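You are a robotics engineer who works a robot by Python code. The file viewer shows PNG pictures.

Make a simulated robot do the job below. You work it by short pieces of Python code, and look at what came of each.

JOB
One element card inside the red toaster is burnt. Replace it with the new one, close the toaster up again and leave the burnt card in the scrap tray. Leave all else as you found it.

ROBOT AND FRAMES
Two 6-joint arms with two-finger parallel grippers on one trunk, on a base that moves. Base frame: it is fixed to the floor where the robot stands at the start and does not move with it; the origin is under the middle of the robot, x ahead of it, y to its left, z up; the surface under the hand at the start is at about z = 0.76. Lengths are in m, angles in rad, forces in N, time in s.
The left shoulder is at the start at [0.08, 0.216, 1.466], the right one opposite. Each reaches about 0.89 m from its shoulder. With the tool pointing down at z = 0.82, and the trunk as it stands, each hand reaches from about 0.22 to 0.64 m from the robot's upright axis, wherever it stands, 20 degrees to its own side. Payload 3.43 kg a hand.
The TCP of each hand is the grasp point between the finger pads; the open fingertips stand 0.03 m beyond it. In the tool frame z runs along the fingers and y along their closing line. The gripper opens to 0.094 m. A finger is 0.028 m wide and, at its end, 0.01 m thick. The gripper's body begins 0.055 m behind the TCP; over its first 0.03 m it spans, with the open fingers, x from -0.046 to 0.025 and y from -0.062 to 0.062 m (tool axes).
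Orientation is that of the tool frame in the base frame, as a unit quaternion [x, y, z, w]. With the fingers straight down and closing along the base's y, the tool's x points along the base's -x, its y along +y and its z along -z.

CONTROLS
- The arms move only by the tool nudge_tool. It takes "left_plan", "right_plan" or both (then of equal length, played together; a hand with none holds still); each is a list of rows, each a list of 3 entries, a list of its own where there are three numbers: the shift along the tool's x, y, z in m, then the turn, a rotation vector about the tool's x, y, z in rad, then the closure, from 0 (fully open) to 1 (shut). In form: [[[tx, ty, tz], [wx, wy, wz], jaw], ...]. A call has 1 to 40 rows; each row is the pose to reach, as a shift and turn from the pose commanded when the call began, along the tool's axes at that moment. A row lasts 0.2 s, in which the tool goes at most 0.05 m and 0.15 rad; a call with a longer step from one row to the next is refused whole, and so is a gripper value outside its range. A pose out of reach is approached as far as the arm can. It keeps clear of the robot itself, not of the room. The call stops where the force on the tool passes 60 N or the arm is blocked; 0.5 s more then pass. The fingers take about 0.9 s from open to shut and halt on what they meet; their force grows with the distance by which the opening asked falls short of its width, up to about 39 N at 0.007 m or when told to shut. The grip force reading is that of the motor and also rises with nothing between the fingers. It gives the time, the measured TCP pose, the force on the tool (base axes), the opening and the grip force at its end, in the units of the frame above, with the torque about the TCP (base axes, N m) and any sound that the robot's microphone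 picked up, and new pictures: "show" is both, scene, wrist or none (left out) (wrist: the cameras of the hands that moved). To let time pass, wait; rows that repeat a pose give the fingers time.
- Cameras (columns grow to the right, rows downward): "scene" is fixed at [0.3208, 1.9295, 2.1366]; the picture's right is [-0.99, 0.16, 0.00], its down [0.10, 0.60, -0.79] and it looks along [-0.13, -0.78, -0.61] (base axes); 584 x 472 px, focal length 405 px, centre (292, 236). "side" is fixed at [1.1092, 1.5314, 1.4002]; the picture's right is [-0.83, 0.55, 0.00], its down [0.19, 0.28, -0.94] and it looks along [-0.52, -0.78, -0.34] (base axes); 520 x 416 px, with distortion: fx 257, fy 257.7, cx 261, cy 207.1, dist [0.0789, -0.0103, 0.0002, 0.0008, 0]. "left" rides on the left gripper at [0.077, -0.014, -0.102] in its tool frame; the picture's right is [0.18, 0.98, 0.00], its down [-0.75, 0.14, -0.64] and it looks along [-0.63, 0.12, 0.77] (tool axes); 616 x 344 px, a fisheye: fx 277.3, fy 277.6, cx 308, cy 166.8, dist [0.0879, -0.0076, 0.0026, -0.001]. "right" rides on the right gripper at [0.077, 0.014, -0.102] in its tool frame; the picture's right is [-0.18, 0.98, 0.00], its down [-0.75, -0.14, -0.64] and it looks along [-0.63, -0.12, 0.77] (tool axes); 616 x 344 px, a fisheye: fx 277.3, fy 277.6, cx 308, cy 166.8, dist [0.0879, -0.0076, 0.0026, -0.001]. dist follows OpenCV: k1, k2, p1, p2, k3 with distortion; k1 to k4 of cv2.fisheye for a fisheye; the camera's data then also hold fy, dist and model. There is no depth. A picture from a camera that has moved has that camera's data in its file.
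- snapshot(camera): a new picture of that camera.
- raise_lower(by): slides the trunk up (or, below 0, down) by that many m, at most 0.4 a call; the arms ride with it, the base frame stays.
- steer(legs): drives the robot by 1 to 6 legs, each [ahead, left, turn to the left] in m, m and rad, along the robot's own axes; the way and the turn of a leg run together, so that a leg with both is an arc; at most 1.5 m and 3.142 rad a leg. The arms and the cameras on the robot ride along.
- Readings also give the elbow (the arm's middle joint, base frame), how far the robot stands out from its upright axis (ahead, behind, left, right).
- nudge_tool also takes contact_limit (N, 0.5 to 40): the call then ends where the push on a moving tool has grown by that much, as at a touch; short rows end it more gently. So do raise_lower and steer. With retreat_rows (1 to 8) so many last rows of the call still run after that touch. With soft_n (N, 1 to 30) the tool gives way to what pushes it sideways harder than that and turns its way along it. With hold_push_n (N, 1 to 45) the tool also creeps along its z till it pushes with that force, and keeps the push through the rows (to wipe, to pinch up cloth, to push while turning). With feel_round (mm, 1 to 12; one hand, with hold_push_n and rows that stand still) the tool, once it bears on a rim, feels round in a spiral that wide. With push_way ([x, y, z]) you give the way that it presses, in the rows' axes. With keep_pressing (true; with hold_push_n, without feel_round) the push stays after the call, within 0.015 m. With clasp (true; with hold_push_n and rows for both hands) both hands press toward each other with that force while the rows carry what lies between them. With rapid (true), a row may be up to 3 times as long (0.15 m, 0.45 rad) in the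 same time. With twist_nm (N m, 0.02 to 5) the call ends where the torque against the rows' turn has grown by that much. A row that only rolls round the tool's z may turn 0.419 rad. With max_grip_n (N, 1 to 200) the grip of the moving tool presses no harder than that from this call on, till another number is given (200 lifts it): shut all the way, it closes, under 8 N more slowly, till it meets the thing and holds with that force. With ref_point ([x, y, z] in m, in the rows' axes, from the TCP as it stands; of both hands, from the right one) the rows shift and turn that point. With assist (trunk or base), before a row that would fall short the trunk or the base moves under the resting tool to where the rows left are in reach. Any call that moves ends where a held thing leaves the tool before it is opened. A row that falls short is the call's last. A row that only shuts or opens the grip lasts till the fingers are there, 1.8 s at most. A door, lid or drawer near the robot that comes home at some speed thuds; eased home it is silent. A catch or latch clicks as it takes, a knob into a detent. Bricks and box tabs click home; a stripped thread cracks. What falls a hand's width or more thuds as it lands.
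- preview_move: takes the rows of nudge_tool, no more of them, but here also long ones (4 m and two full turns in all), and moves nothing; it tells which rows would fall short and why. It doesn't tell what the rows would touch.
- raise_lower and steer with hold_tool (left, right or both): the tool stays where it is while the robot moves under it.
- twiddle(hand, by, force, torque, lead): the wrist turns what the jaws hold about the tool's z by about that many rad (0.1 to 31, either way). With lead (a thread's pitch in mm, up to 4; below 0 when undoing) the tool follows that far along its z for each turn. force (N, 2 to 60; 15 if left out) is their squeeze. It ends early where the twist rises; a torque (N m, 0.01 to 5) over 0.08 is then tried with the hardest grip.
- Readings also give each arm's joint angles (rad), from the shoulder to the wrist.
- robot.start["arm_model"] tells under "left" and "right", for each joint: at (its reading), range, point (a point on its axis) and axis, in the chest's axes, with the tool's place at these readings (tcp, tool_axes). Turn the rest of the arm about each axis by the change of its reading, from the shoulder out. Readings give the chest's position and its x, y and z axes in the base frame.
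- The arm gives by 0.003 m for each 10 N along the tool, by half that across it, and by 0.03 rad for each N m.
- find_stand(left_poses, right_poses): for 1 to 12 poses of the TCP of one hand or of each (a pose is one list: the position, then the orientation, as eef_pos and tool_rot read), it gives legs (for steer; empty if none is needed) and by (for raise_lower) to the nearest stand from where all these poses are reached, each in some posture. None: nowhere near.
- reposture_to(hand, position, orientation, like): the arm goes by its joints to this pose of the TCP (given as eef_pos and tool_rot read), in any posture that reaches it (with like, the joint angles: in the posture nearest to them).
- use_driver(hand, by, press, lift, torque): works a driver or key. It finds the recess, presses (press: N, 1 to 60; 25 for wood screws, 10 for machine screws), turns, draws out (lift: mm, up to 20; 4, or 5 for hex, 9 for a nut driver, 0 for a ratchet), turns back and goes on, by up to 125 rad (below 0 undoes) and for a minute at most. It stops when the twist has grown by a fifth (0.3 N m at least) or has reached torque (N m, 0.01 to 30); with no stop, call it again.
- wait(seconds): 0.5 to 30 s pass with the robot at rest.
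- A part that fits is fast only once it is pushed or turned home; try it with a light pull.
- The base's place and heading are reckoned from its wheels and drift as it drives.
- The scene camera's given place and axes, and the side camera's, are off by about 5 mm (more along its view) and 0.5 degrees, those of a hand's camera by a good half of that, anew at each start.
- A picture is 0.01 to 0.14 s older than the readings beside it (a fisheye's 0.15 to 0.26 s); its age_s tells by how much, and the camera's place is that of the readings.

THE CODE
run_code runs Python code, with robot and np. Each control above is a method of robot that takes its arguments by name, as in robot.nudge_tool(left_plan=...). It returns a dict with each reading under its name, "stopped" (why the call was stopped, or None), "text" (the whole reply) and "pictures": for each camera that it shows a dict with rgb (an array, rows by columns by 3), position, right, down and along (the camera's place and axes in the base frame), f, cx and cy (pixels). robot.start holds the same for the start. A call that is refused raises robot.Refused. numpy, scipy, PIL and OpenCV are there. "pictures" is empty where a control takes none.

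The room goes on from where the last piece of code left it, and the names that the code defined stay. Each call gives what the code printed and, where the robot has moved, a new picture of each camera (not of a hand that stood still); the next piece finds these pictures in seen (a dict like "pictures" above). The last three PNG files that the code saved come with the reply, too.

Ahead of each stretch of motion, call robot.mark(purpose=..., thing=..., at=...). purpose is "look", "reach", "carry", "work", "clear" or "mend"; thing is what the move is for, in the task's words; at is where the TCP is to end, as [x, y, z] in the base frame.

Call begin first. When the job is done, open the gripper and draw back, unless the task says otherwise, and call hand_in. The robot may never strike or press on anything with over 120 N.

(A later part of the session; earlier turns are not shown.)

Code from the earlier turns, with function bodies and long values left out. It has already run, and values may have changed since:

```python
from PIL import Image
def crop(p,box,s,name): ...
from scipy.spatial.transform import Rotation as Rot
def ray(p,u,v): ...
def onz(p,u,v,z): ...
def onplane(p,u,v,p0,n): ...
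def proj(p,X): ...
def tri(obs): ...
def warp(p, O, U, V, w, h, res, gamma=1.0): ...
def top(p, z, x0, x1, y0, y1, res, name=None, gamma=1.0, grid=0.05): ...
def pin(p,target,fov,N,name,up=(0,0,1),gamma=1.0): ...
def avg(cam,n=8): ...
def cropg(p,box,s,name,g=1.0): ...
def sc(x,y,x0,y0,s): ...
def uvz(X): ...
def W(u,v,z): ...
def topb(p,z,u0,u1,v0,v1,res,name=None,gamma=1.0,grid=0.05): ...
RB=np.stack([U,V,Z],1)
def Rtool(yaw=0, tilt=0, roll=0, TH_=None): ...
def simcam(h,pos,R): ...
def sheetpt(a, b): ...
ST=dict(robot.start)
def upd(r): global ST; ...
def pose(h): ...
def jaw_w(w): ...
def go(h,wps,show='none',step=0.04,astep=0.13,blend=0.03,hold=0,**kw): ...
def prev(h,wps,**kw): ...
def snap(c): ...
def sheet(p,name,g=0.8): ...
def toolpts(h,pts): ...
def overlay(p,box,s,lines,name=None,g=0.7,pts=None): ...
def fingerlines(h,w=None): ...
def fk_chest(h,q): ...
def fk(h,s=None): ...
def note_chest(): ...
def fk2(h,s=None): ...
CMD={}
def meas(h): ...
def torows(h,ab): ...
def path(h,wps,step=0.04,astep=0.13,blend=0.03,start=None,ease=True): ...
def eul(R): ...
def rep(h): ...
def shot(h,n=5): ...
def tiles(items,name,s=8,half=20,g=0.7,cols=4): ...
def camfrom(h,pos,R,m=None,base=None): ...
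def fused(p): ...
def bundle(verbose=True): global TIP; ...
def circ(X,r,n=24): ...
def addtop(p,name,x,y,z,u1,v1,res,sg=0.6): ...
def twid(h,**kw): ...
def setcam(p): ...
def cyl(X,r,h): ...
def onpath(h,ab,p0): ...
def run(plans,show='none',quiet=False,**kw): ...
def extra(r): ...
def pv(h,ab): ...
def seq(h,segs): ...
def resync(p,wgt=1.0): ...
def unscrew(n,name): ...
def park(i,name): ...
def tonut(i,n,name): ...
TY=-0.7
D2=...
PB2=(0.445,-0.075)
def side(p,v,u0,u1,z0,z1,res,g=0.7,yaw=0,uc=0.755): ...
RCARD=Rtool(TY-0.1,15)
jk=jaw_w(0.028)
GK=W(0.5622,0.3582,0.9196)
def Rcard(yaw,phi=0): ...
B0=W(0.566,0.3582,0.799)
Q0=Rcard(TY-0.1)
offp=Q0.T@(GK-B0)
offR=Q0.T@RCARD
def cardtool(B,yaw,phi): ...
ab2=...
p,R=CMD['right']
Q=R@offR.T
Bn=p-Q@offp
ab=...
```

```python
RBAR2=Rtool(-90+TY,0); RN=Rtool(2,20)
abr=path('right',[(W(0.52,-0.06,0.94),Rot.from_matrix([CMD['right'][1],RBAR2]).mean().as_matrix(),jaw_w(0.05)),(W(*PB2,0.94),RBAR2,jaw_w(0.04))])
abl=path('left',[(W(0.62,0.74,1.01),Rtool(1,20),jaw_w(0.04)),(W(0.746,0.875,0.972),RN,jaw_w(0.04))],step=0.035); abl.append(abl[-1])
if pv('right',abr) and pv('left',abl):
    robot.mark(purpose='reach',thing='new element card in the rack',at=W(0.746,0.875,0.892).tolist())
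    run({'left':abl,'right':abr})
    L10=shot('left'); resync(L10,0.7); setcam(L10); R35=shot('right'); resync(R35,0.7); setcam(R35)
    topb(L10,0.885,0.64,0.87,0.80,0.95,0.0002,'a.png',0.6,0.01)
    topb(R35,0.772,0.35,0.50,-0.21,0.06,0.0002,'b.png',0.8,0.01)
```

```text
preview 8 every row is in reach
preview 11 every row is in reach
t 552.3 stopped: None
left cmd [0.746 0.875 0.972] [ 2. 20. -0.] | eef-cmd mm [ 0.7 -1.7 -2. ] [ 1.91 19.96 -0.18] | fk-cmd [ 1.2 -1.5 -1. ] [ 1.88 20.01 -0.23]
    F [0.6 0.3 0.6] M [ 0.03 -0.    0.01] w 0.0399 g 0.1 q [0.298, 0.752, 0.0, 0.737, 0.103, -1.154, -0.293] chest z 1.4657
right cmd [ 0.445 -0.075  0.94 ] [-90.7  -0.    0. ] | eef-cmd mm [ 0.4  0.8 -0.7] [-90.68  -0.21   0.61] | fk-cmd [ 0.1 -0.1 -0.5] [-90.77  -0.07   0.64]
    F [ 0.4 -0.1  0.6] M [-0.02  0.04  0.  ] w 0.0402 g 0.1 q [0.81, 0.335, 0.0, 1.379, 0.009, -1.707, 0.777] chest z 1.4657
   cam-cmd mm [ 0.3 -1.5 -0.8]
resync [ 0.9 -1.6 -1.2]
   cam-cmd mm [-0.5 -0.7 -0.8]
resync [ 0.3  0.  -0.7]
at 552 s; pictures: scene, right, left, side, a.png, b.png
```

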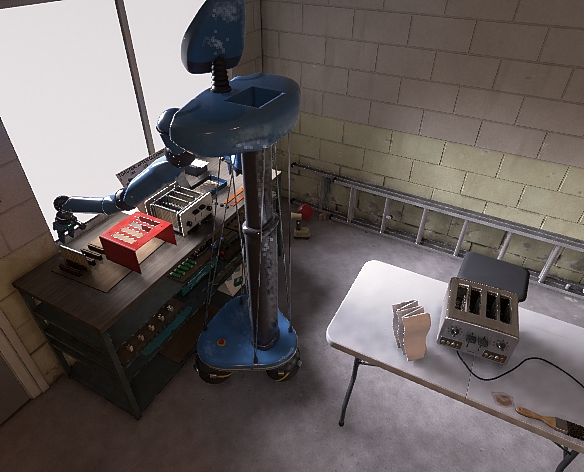

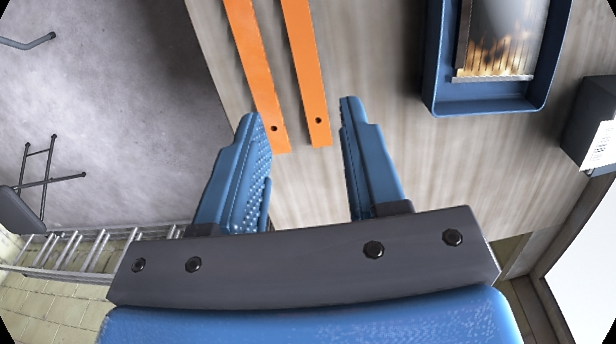

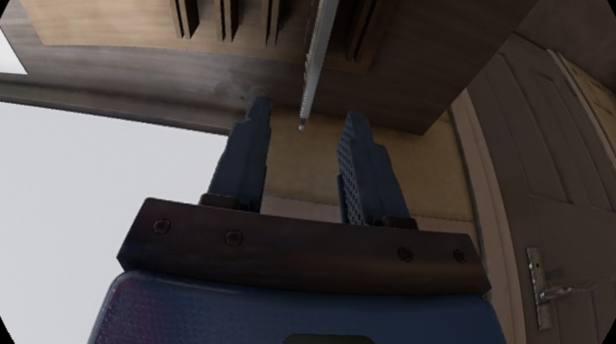

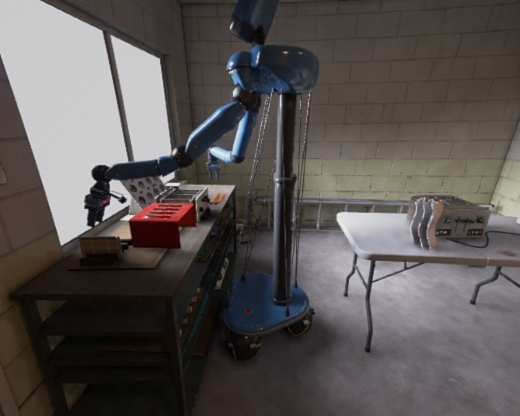

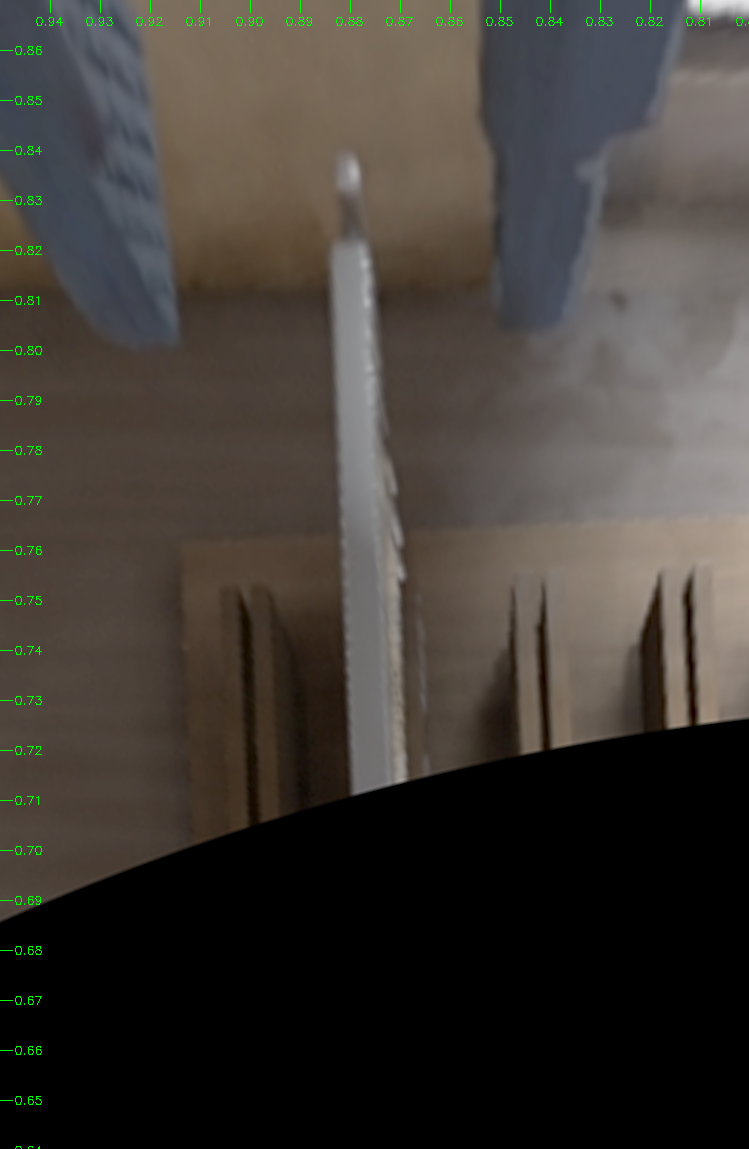

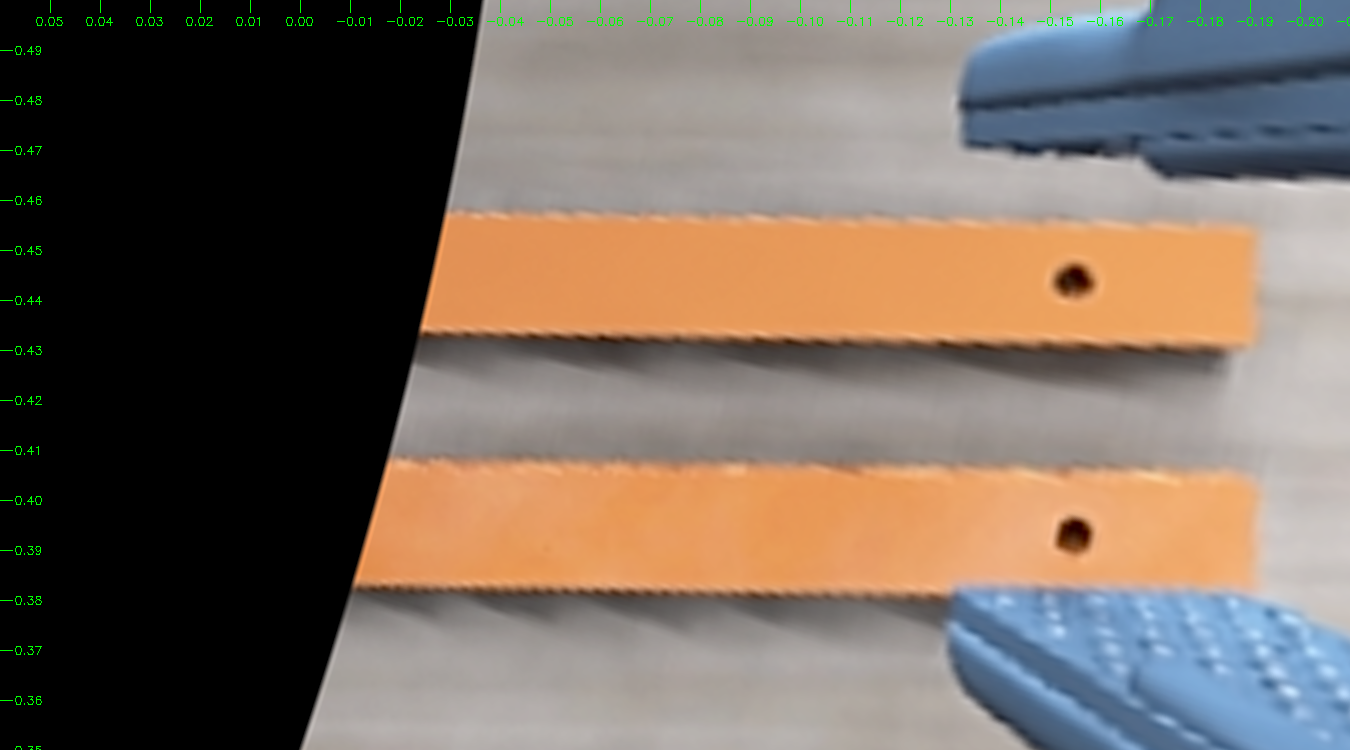

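```python
def trunk(by,**kw):
    z0=ST['chest position'][2]
    r=upd(robot.raise_lower(by=by,**kw)); extra(r); dz=ST['chest position'][2]-z0; print('dz',round(dz,4))
    if not r['stopped']: dz=by if abs(dz-by)<0.002 else dz
    for h in CMD:
        if kw.get('hold_tool') not in (h,'both'): CMD[h]=(CMD[h][0]+[0,0,dz],CMD[h][1])
        rep(h)
    return r
trunk(-0.07)
RN=Rtool(2.3,20); GN=W(0.748,0.8772,0.8926)
go('left',[(GN,RN,jaw_w(0.03))],step=0.005,contact_limit=4,hold=1)
L11=shot('left'); resync(L11,0.5); setcam(L11)
topb(L11,0.885,0.64,0.87,0.80,0.95,0.0002,'a.png',0.6,0.01)
```

```text
t 553.7 stopped: None
dz -0.0703
left cmd [0.7466 0.8739 0.9011] [ 2. 20. -0.] | eef-cmd mm [ 0.3  1.2 -0.6] [ 1.91 19.96 -0.18] | fk-cmd [ 0.6 -0.3 -0.7] [ 1.9  19.9  -0.26]
    F [ 0.3 -0.1  0.1] M [-0.01  0.04  0.02] w 0.0399 g 0.1 q [0.298, 0.754, 0.0, 0.733, 0.103, -1.154, -0.293] chest z 1.3954
right cmd [ 0.4452 -0.075   0.8695] [-90.7  -0.    0. ] | eef-cmd mm [-0.6 -0.2  0.4] [-90.68  -0.05   0.67] | fk-cmd [-0.1 -0.1  0.3] [-90.77  -0.07   0.64]
    F [-0.1 -0.9  0.7] M [-0.01  0.    0.  ] w 0.0402 g 0.0 q [0.81, 0.335, 0.0, 1.381, 0.009, -1.709, 0.777] chest z 1.3954
t 554.7 stopped: None
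left cmd [0.748  0.8772 0.8926] [ 2.3 20.  -0. ] | eef-cmd mm [-0.3 -1.2 -1.5] [ 2.18 19.85 -0.26] | fk-cmd [-0.2 -0.7 -0.1] [ 2.29 19.97 -0.29]
    F [0.7 0.5 0.6] M [ 0.    0.   -0.01] w 0.0298 g 0.1 q [0.302, 0.771, 0.0, 0.675, 0.105, -1.112, -0.295] chest z 1.3954
   cam-cmd mm [-0.8 -1.1  0.2]
resync [-0.4 -1.1 -0.4]
at 555 s; pictures: scene, right, left, side, a.png
```

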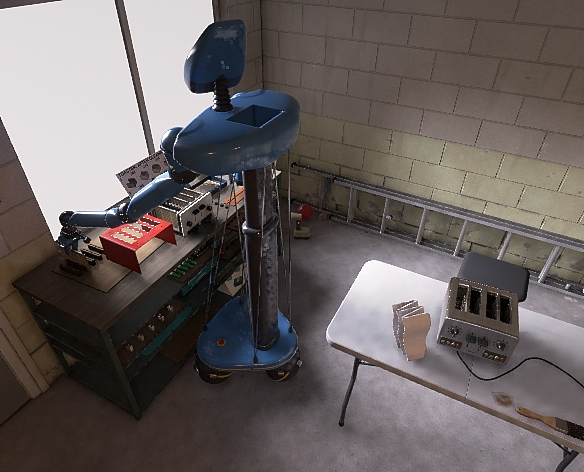

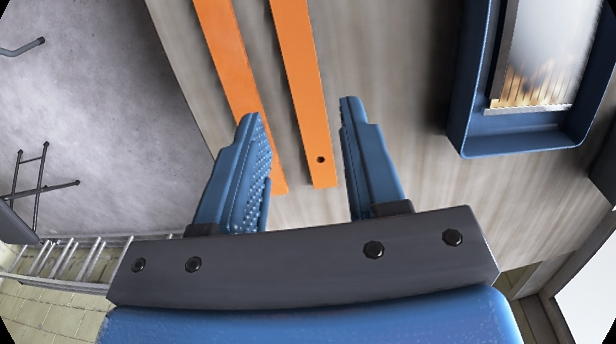

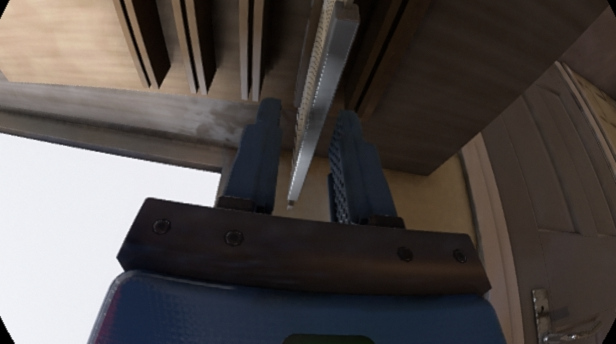

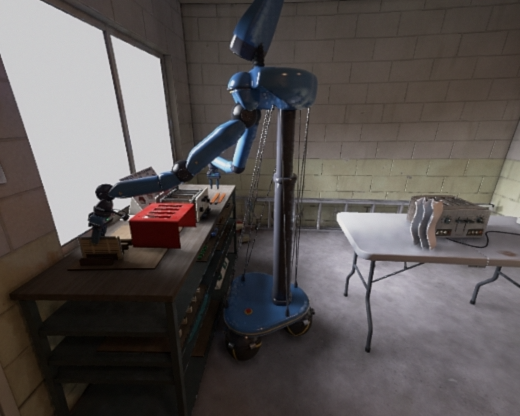

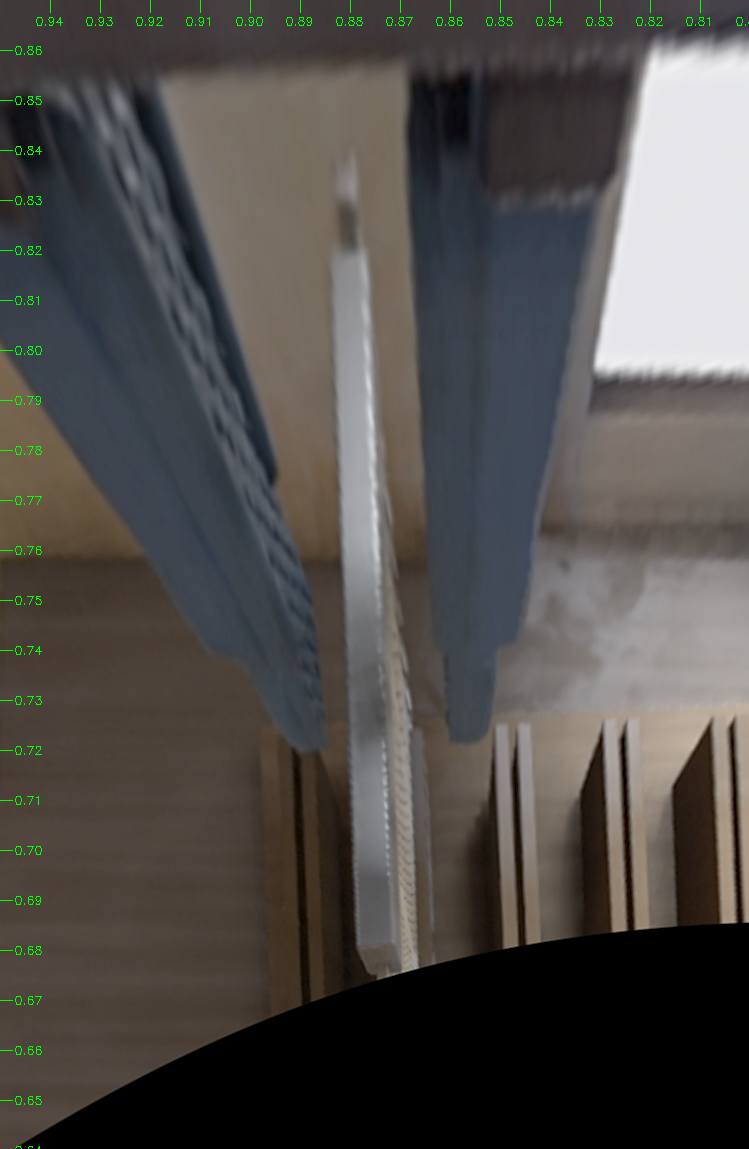

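```python
GN=W(0.7475,0.8776,0.8924)
run({'left':[(GN,RN,jaw_w(0.02)),(GN,RN,1.0)]},max_grip_n=38)
L12=setcam(shot('left'))
robot.mark(purpose='carry',thing='new element card, up out of the rack',at=(GN+[0,0,0.07]).tolist())
trunk(0.07)
L13=setcam(shot('left'))
Image.fromarray(np.hstack([cropg(L12,(220,0,420,240),3.5,None,0.5),cropg(L13,(220,0,420,240),3.5,None,0.5)])).save('a.png')
```

```text
t 555.4 stopped: None
left cmd [0.7475 0.8776 0.8924] [ 2.3 20.   0. ] | eef-cmd mm [ 0.6 -1.1  1.4] [ 2.38 20.04 -0.12] | fk-cmd [-0.   0.5  0.7] [ 2.34 19.94 -0.18]
    F [-0.3 -0.2  0.7] M [0.04 0.   0.07] w 0.007 g 39.5 q [0.304, 0.771, 0.0, 0.677, 0.103, -1.114, -0.295] chest z 1.3954
   cam-cmd mm [0.9 0.2 0.7]
t 556.8 stopped: None
dz 0.0693
left cmd [0.7475 0.8776 0.9624] [ 2.3 20.   0. ] | eef-cmd mm [-0.5  0.7 -0.1] [ 2.31 19.89 -0.4 ] | fk-cmd [-0.5  0.  -1.8] [ 2.25 19.8  -0.28]
    F [-0.3  0.4 -0.2] M [0.   0.01 0.  ] w 0.007 g 39.6 q [0.304, 0.773, 0.0, 0.668, 0.105, -1.11, -0.298] chest z 1.4647
right cmd [ 0.4452 -0.075   0.9395] [-90.7  -0.    0. ] | eef-cmd mm [0.1 0.2 0.7] [-90.68  -0.21   0.61] | fk-cmd [-0.1 -0.1 -1. ] [-90.77  -0.07   0.64]
    F [0.1 0.2 0. ] M [-0.01  0.    0.02] w 0.0402 g 0.0 q [0.81, 0.335, 0.0, 1.379, 0.009, -1.707, 0.777] chest z 1.4647
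   cam-cmd mm [-1.1  2.4 -0.1]
at 557 s; pictures: scene, right, left, side, a.png
```

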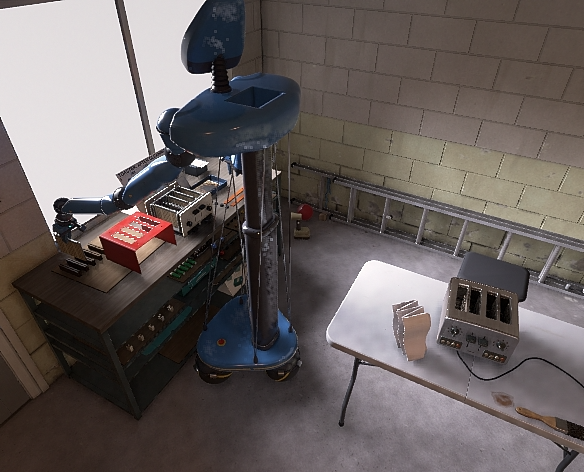

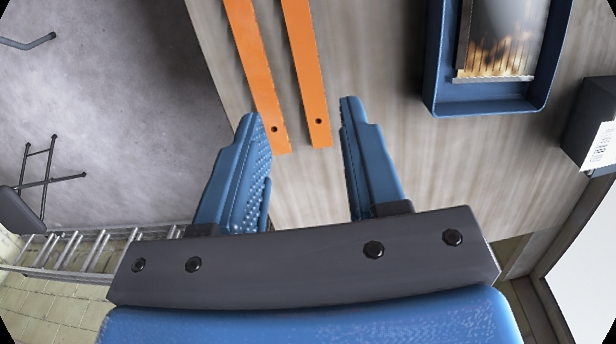

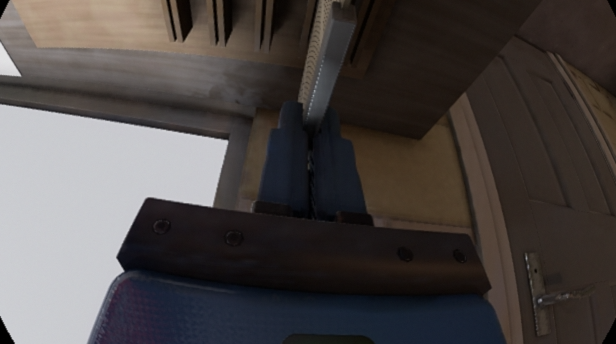

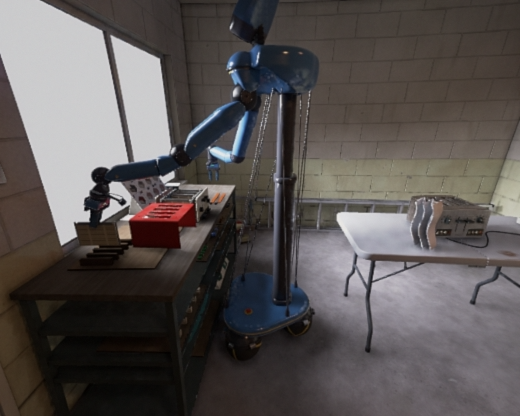

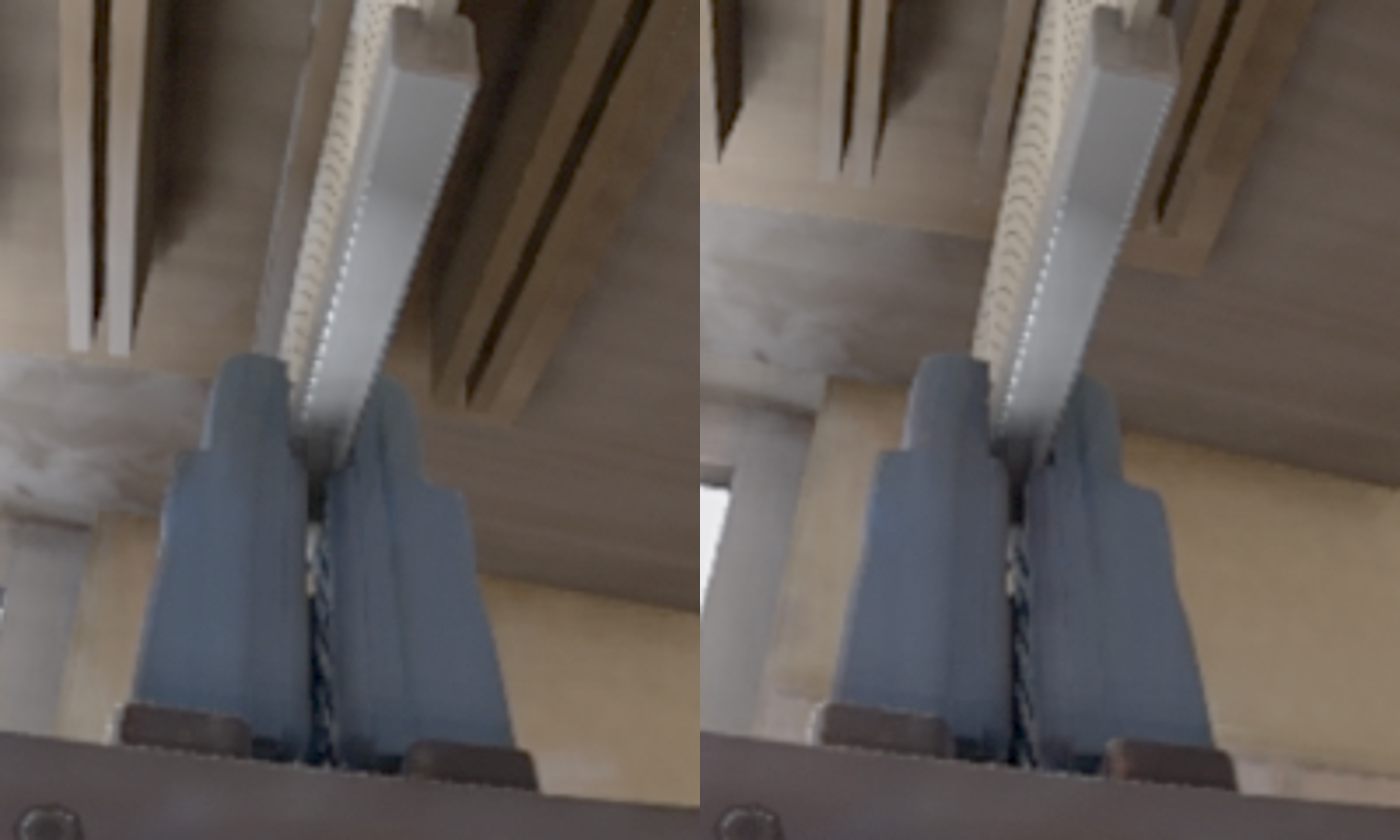

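```python
fp,fR=fused(L12)
near=onz(L12,220+(435+0.5)/3.5-0.5,(72+0.5)/3.5-0.5,0.885); print('near end',uvz(near),'tool',uvz(fp),eul(fR))
QN=Rcard(2.3); TN=near+QN@[0.0692,0,0]; print('card top centre',uvz(TN))
n_off=QN.T@(fp-TN); print(n_off); n_off[1]=0.0
TYC=-0.75
def newtool(u,v,ztop,yaw=TYC,jaw=1.0,roll=0.0):
    Q=Rcard(yaw,roll); return (W(u,v,ztop)+Q@n_off, Q@QN.T@RN, jaw)
SU,SV=0.566,0.3582
ab=path('left',[newtool(0.74,0.875,1.06,2.3),newtool(0.60,0.45,1.075),newtool(SU,SV,1.07),newtool(SU,SV,1.045)],step=0.036,blend=0.02); ab+= [ab[-1]]
if pv('left',ab):
    robot.mark(purpose='carry',thing='new element card into the empty guides of the toaster',at=newtool(SU,SV,0.912)[0].tolist())
    run({'left':ab})
    L14=shot('left'); resync(L14,0.6); setcam(L14)
    topb(L14,0.912,0.50,0.70,0.20,0.46,0.0002,'a.png',0.7,0.01)
    cropg(avg('side',5),(140,150,230,240),9,'b.png',0.7)
```

```text
near end [0.682  0.8754 0.885 ] tool [0.7478 0.8776 0.8931] [ 2.35 19.98 -0.15]
card top centre [0.7512 0.8782 0.885 ]
[-0.0034166  -0.00046885  0.00806707]
preview 21 every row is in reach
  (cmd reset to measured)
t 558.7 stopped: stopped in row 8 (left hand): the held thing left the tool; the commanded pose is now the measured one
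   heard: thud
left cmd [0.7117 0.7946 1.0716] [ 1.78 20.02 -0.24] | eef-cmd mm [ 0.1  0.3 -1.5] [ 1.81 19.99 -0.27] | fk-cmd [-0.1 -0.3  1.5] [ 1.75 20.04 -0.21]
    F [-0.3 -0.2 -0.1] M [-0.04 -0.02 -0.01] w 0.0 g 30.3 q [0.176, 0.569, 0.0, 1.388, 0.054, -1.611, -0.136] chest z 1.4657
   cam-cmd mm [-0.2  0.3  0.6]
resync [-0.1 -0.   0.5]
at 559 s; pictures: scene, left, side, a.png, b.png
```

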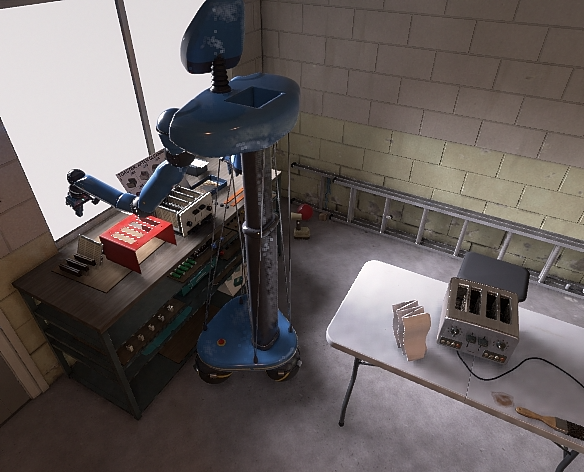

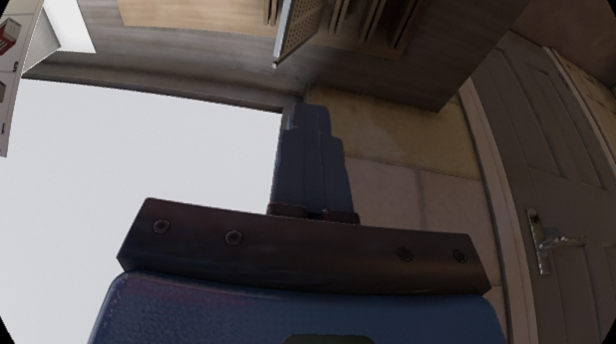

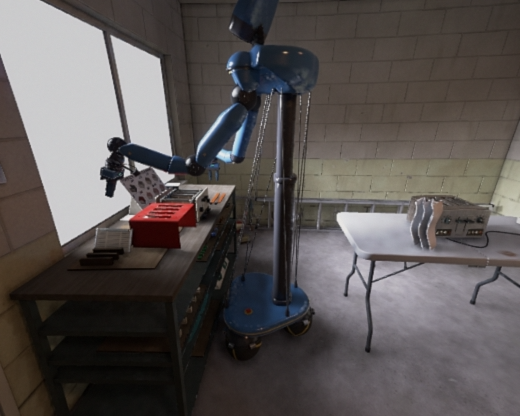

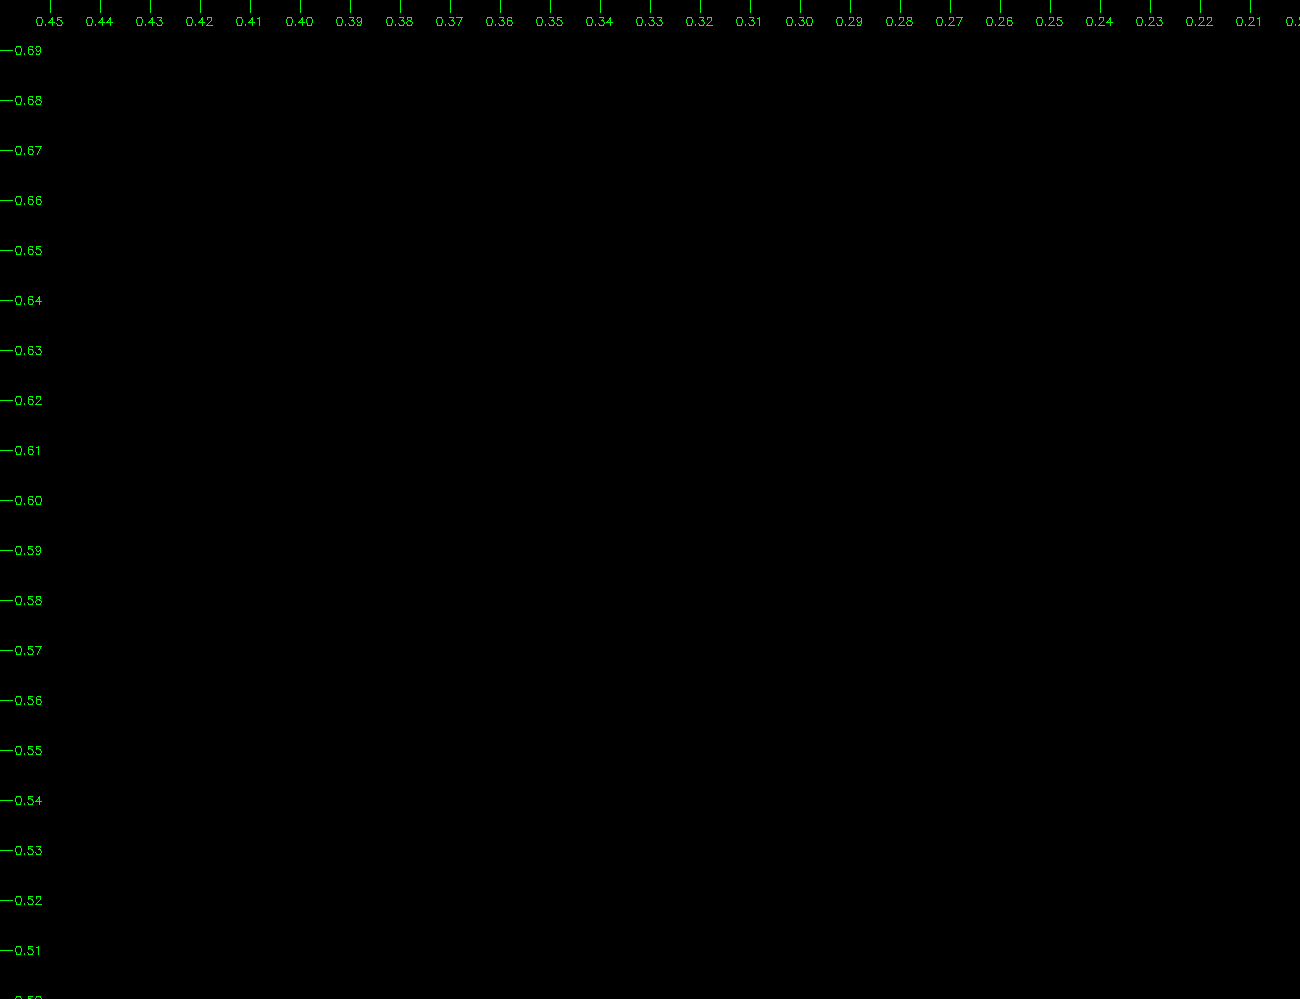

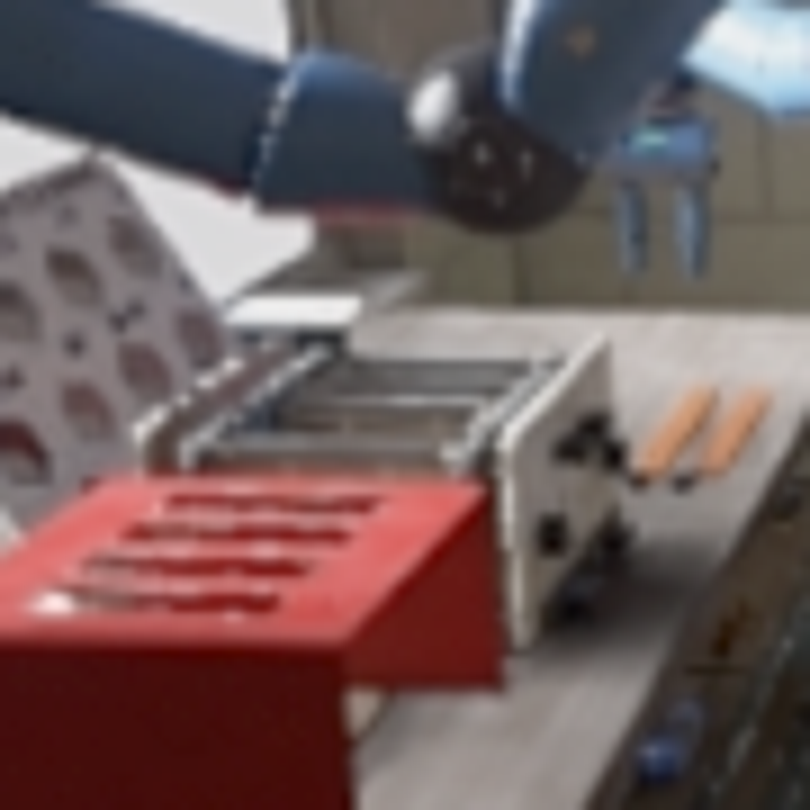

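```python
for a_ in ab[:10]: print(uvz(a_[0]),eul(a_[1]),a_[2])
print(ST['text'])
L15=setcam(shot('left',10)); S2=avg('scene',10); D3=avg('side',10)
print(np.abs(L15['rgb'].astype(float)-L14['rgb']).mean(), L15['age_s'])
a=cropg(S2,(45,215,135,295),9,None,0.55); b=cropg(D3,(62,205,152,285),9,None,0.55)
Image.fromarray(np.hstack([a,b])).save('a.png')
cropg(L15,(220,0,440,110),6,'b.png',0.5)
```

```text
[0.7455 0.8771 0.9819] [ 2.3 20.  -0. ] 1.0
[0.7418 0.8762 1.0173] [ 2.3 20.  -0. ] 1.0
[0.7381 0.8748 1.0522] [ 2.3 20.  -0. ] 1.0
[0.7303 0.8557 1.0687] [ 2.16 20.   -0.  ] 1.0
[0.7191 0.8219 1.0699] [ 1.92 20.    0.  ] 1.0
[0.708  0.7881 1.0711] [ 1.68 20.    0.  ] 1.0
[0.6968 0.7543 1.0723] [ 1.43 20.    0.  ] 1.0
[0.6857 0.7204 1.0735] [ 1.19 20.   -0.  ] 1.0
[0.6746 0.6866 1.0747] [ 0.95 20.   -0.  ] 1.0
[0.6634 0.6528 1.0759] [ 0.71 20.    0.  ] 1.0
time: 558.7
left_eef_pos: [1.0451, 0.2156, 1.0701]
left_tool_rot: [0.294, 0.94, -0.054, 0.165]
left_ft_force: [-0.4, 0.0, -0.1]
left_moment: [-0.04, 0.01, -0.01]
left_gripper_width: 0.0
left_grasp_force: 30.3
left_joint angles: [0.176, 0.569, 0.0, 1.388, 0.054, -1.611, -0.136]
left_elbow: [0.7138, 0.3941, 1.1813]
right_eef_pos: [0.3154, -0.3241, 0.9402]
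right_tool_rot: [0.896, 0.445, 0.003, 0.005]
right_ft_force: [-0.2, -0.5, 0.5]
right_moment: [0.04, 0.03, 0.04]
right_gripper_width: 0.0402
right_grasp_force: 0.0
right_joint angles: [0.81, 0.335, 0.0, 1.379, 0.009, -1.707, 0.777]
right_elbow: [0.2734, -0.0064, 1.136]
left joints allow a turn about the tool's z of: [2.793, -3.142]
trunk travel left (down, up): [-0.797, 0.043]
robot x, y, heading: [0.3154, 0.3657, -0.632]
stands out: [0.701, 0.351, 0.372, 0.611]
chest position: [0.3172, 0.3686, 1.4657]
chest axes: [[0.8047, -0.5936, -0.0008], [0.5936, 0.8047, -0.0012], [0.0014, 0.0005, 1.0]]
heard: thud
stopped in row 8 (left hand): the held thing left the tool; the commanded pose is now the measured one
   cam-cmd mm [-0.1  0.3  0.3]
3.848318106312292 0.162
at 559 s; pictures: a.png, b.png
```

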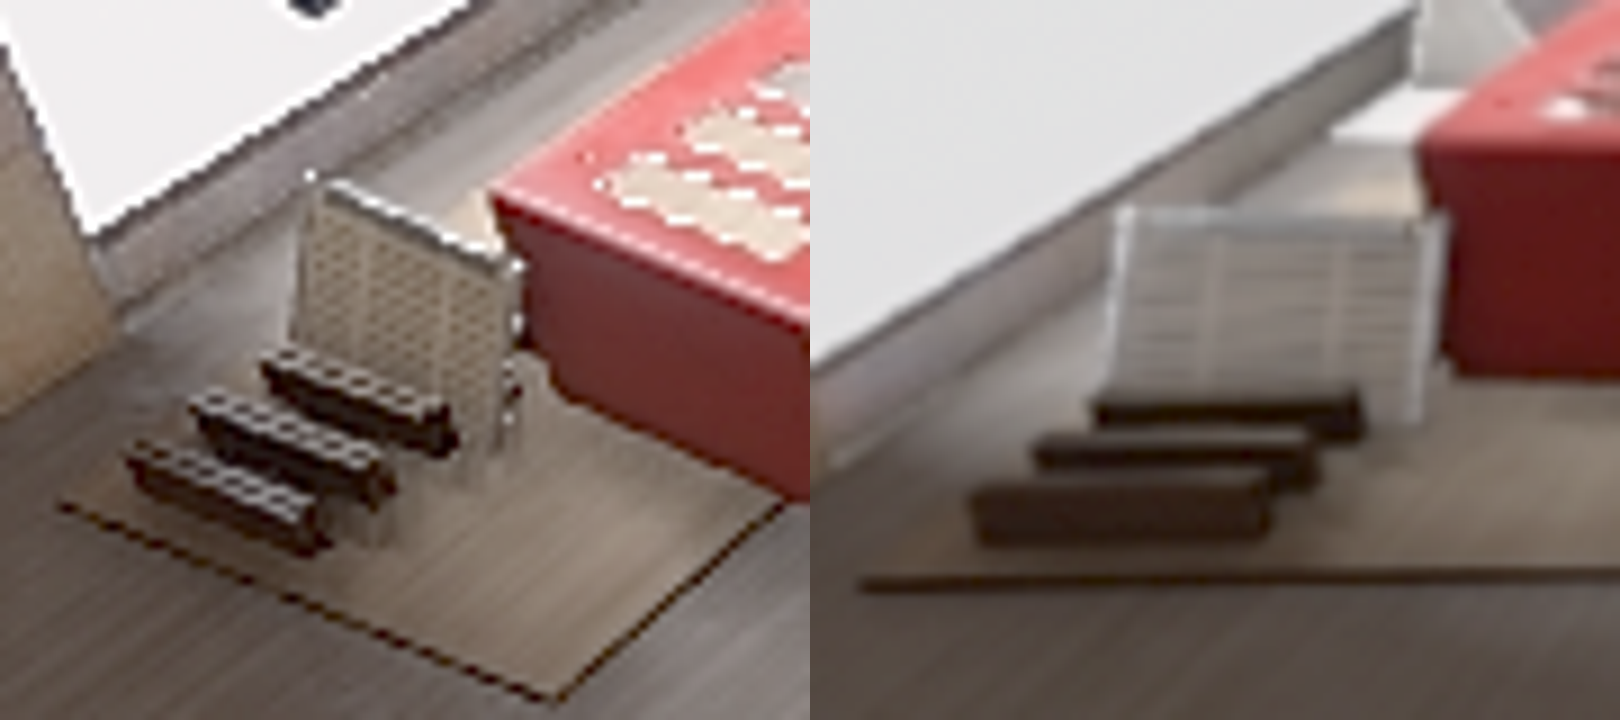

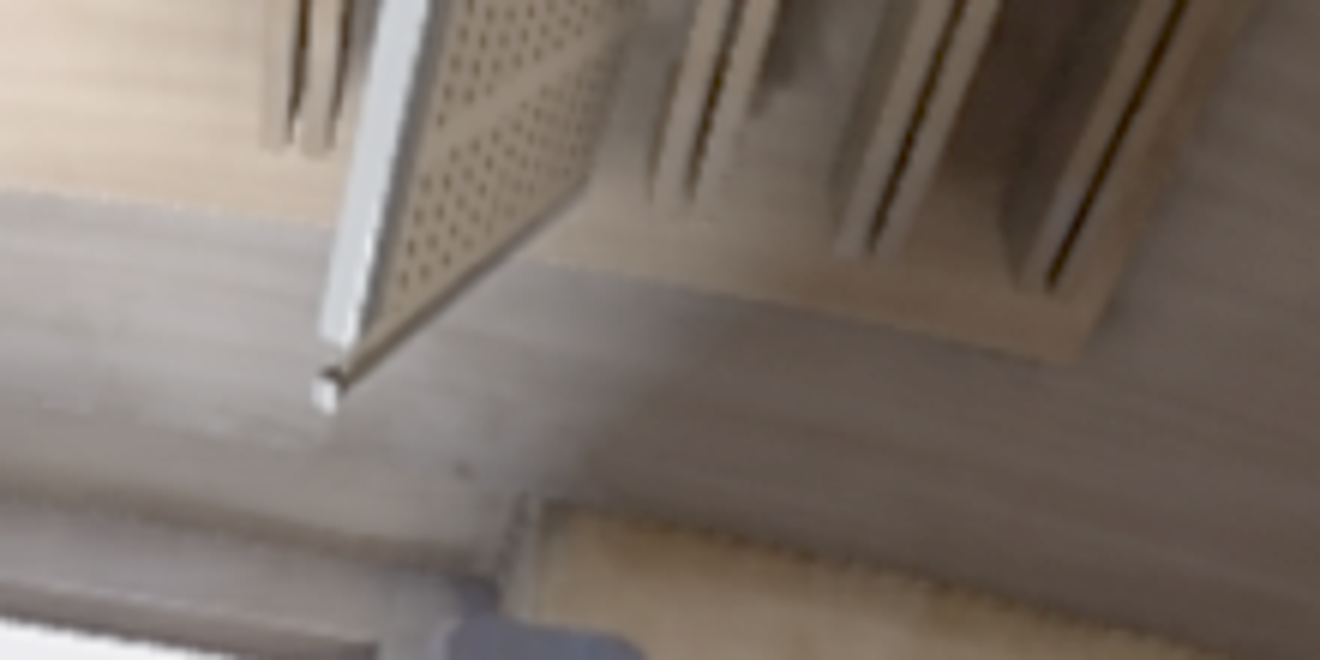

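```python
ft=tri([(L15,*sc(325,392,220,0,6)),(S2,*sc(311,175,45,215,9)),(D3,*sc(317,210,62,205,9))]); print('far top',uvz(ft[0]),ft[1])
nt=tri([(S2,*sc(517,265,45,215,9)),(D3,*sc(630,215,62,205,9))]); print('near top',uvz(nt[0]),nt[1])
fb=onz(L15,*sc(585,180,220,0,6),0.772); print('far bottom',uvz(fb))
print('near bottom',uvz(onz(D3,*sc(607,422,62,205,9),0.772)))
for z in (0.865,0.87,0.875,0.88):
    t=onz(L15,*sc(325,392,220,0,6),z); print(z,uvz(t),np.linalg.norm(t-fb).round(4),'strip',uvz(onz(L15,*sc(340,345,220,0,6),z)),uvz(onz(L15,*sc(403,0,220,0,6),z)))
topb(L15,0.875,0.68,0.88,0.72,0.92,0.0002,'a.png',0.6,0.01)
a=cropg(D2,(110,190,210,260),8,None,0.6); b=cropg(D3,(110,190,210,260),8,None,0.6)
Image.fromarray(np.hstack([a,b])).save('b.png')
topb(L11,0.80,0.66,0.86,0.70,0.95,0.0002,'c.png',0.6,0.01)
```

```text
far top [0.8347 0.7654 0.8733] [np.float64(0.004339649254757153), np.float64(0.004872042965607379), np.float64(0.0005472601547684919)]
near top [0.6618 0.777  0.8795] [np.float64(0.001571885260625346), np.float64(0.0015718852606252684)]
far bottom [0.8313 0.8133 0.772 ]
near bottom [0.6733 0.8092 0.772 ]
0.865 [0.8369 0.7627 0.865 ] 0.106 strip [0.8238 0.7644 0.865 ] [0.7453 0.766  0.865 ]
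0.87 [0.8327 0.763  0.87  ] 0.1101 strip [0.8198 0.7647 0.87  ] [0.7427 0.7662 0.87  ]
0.875 [0.8285 0.7633 0.875 ] 0.1145 strip [0.8158 0.765  0.875 ] [0.7401 0.7665 0.875 ]
0.88 [0.8242 0.7636 0.88  ] 0.1191 strip [0.8118 0.7652 0.88  ] [0.7376 0.7667 0.88  ]
at 559 s; pictures: a.png, b.png, c.png
```

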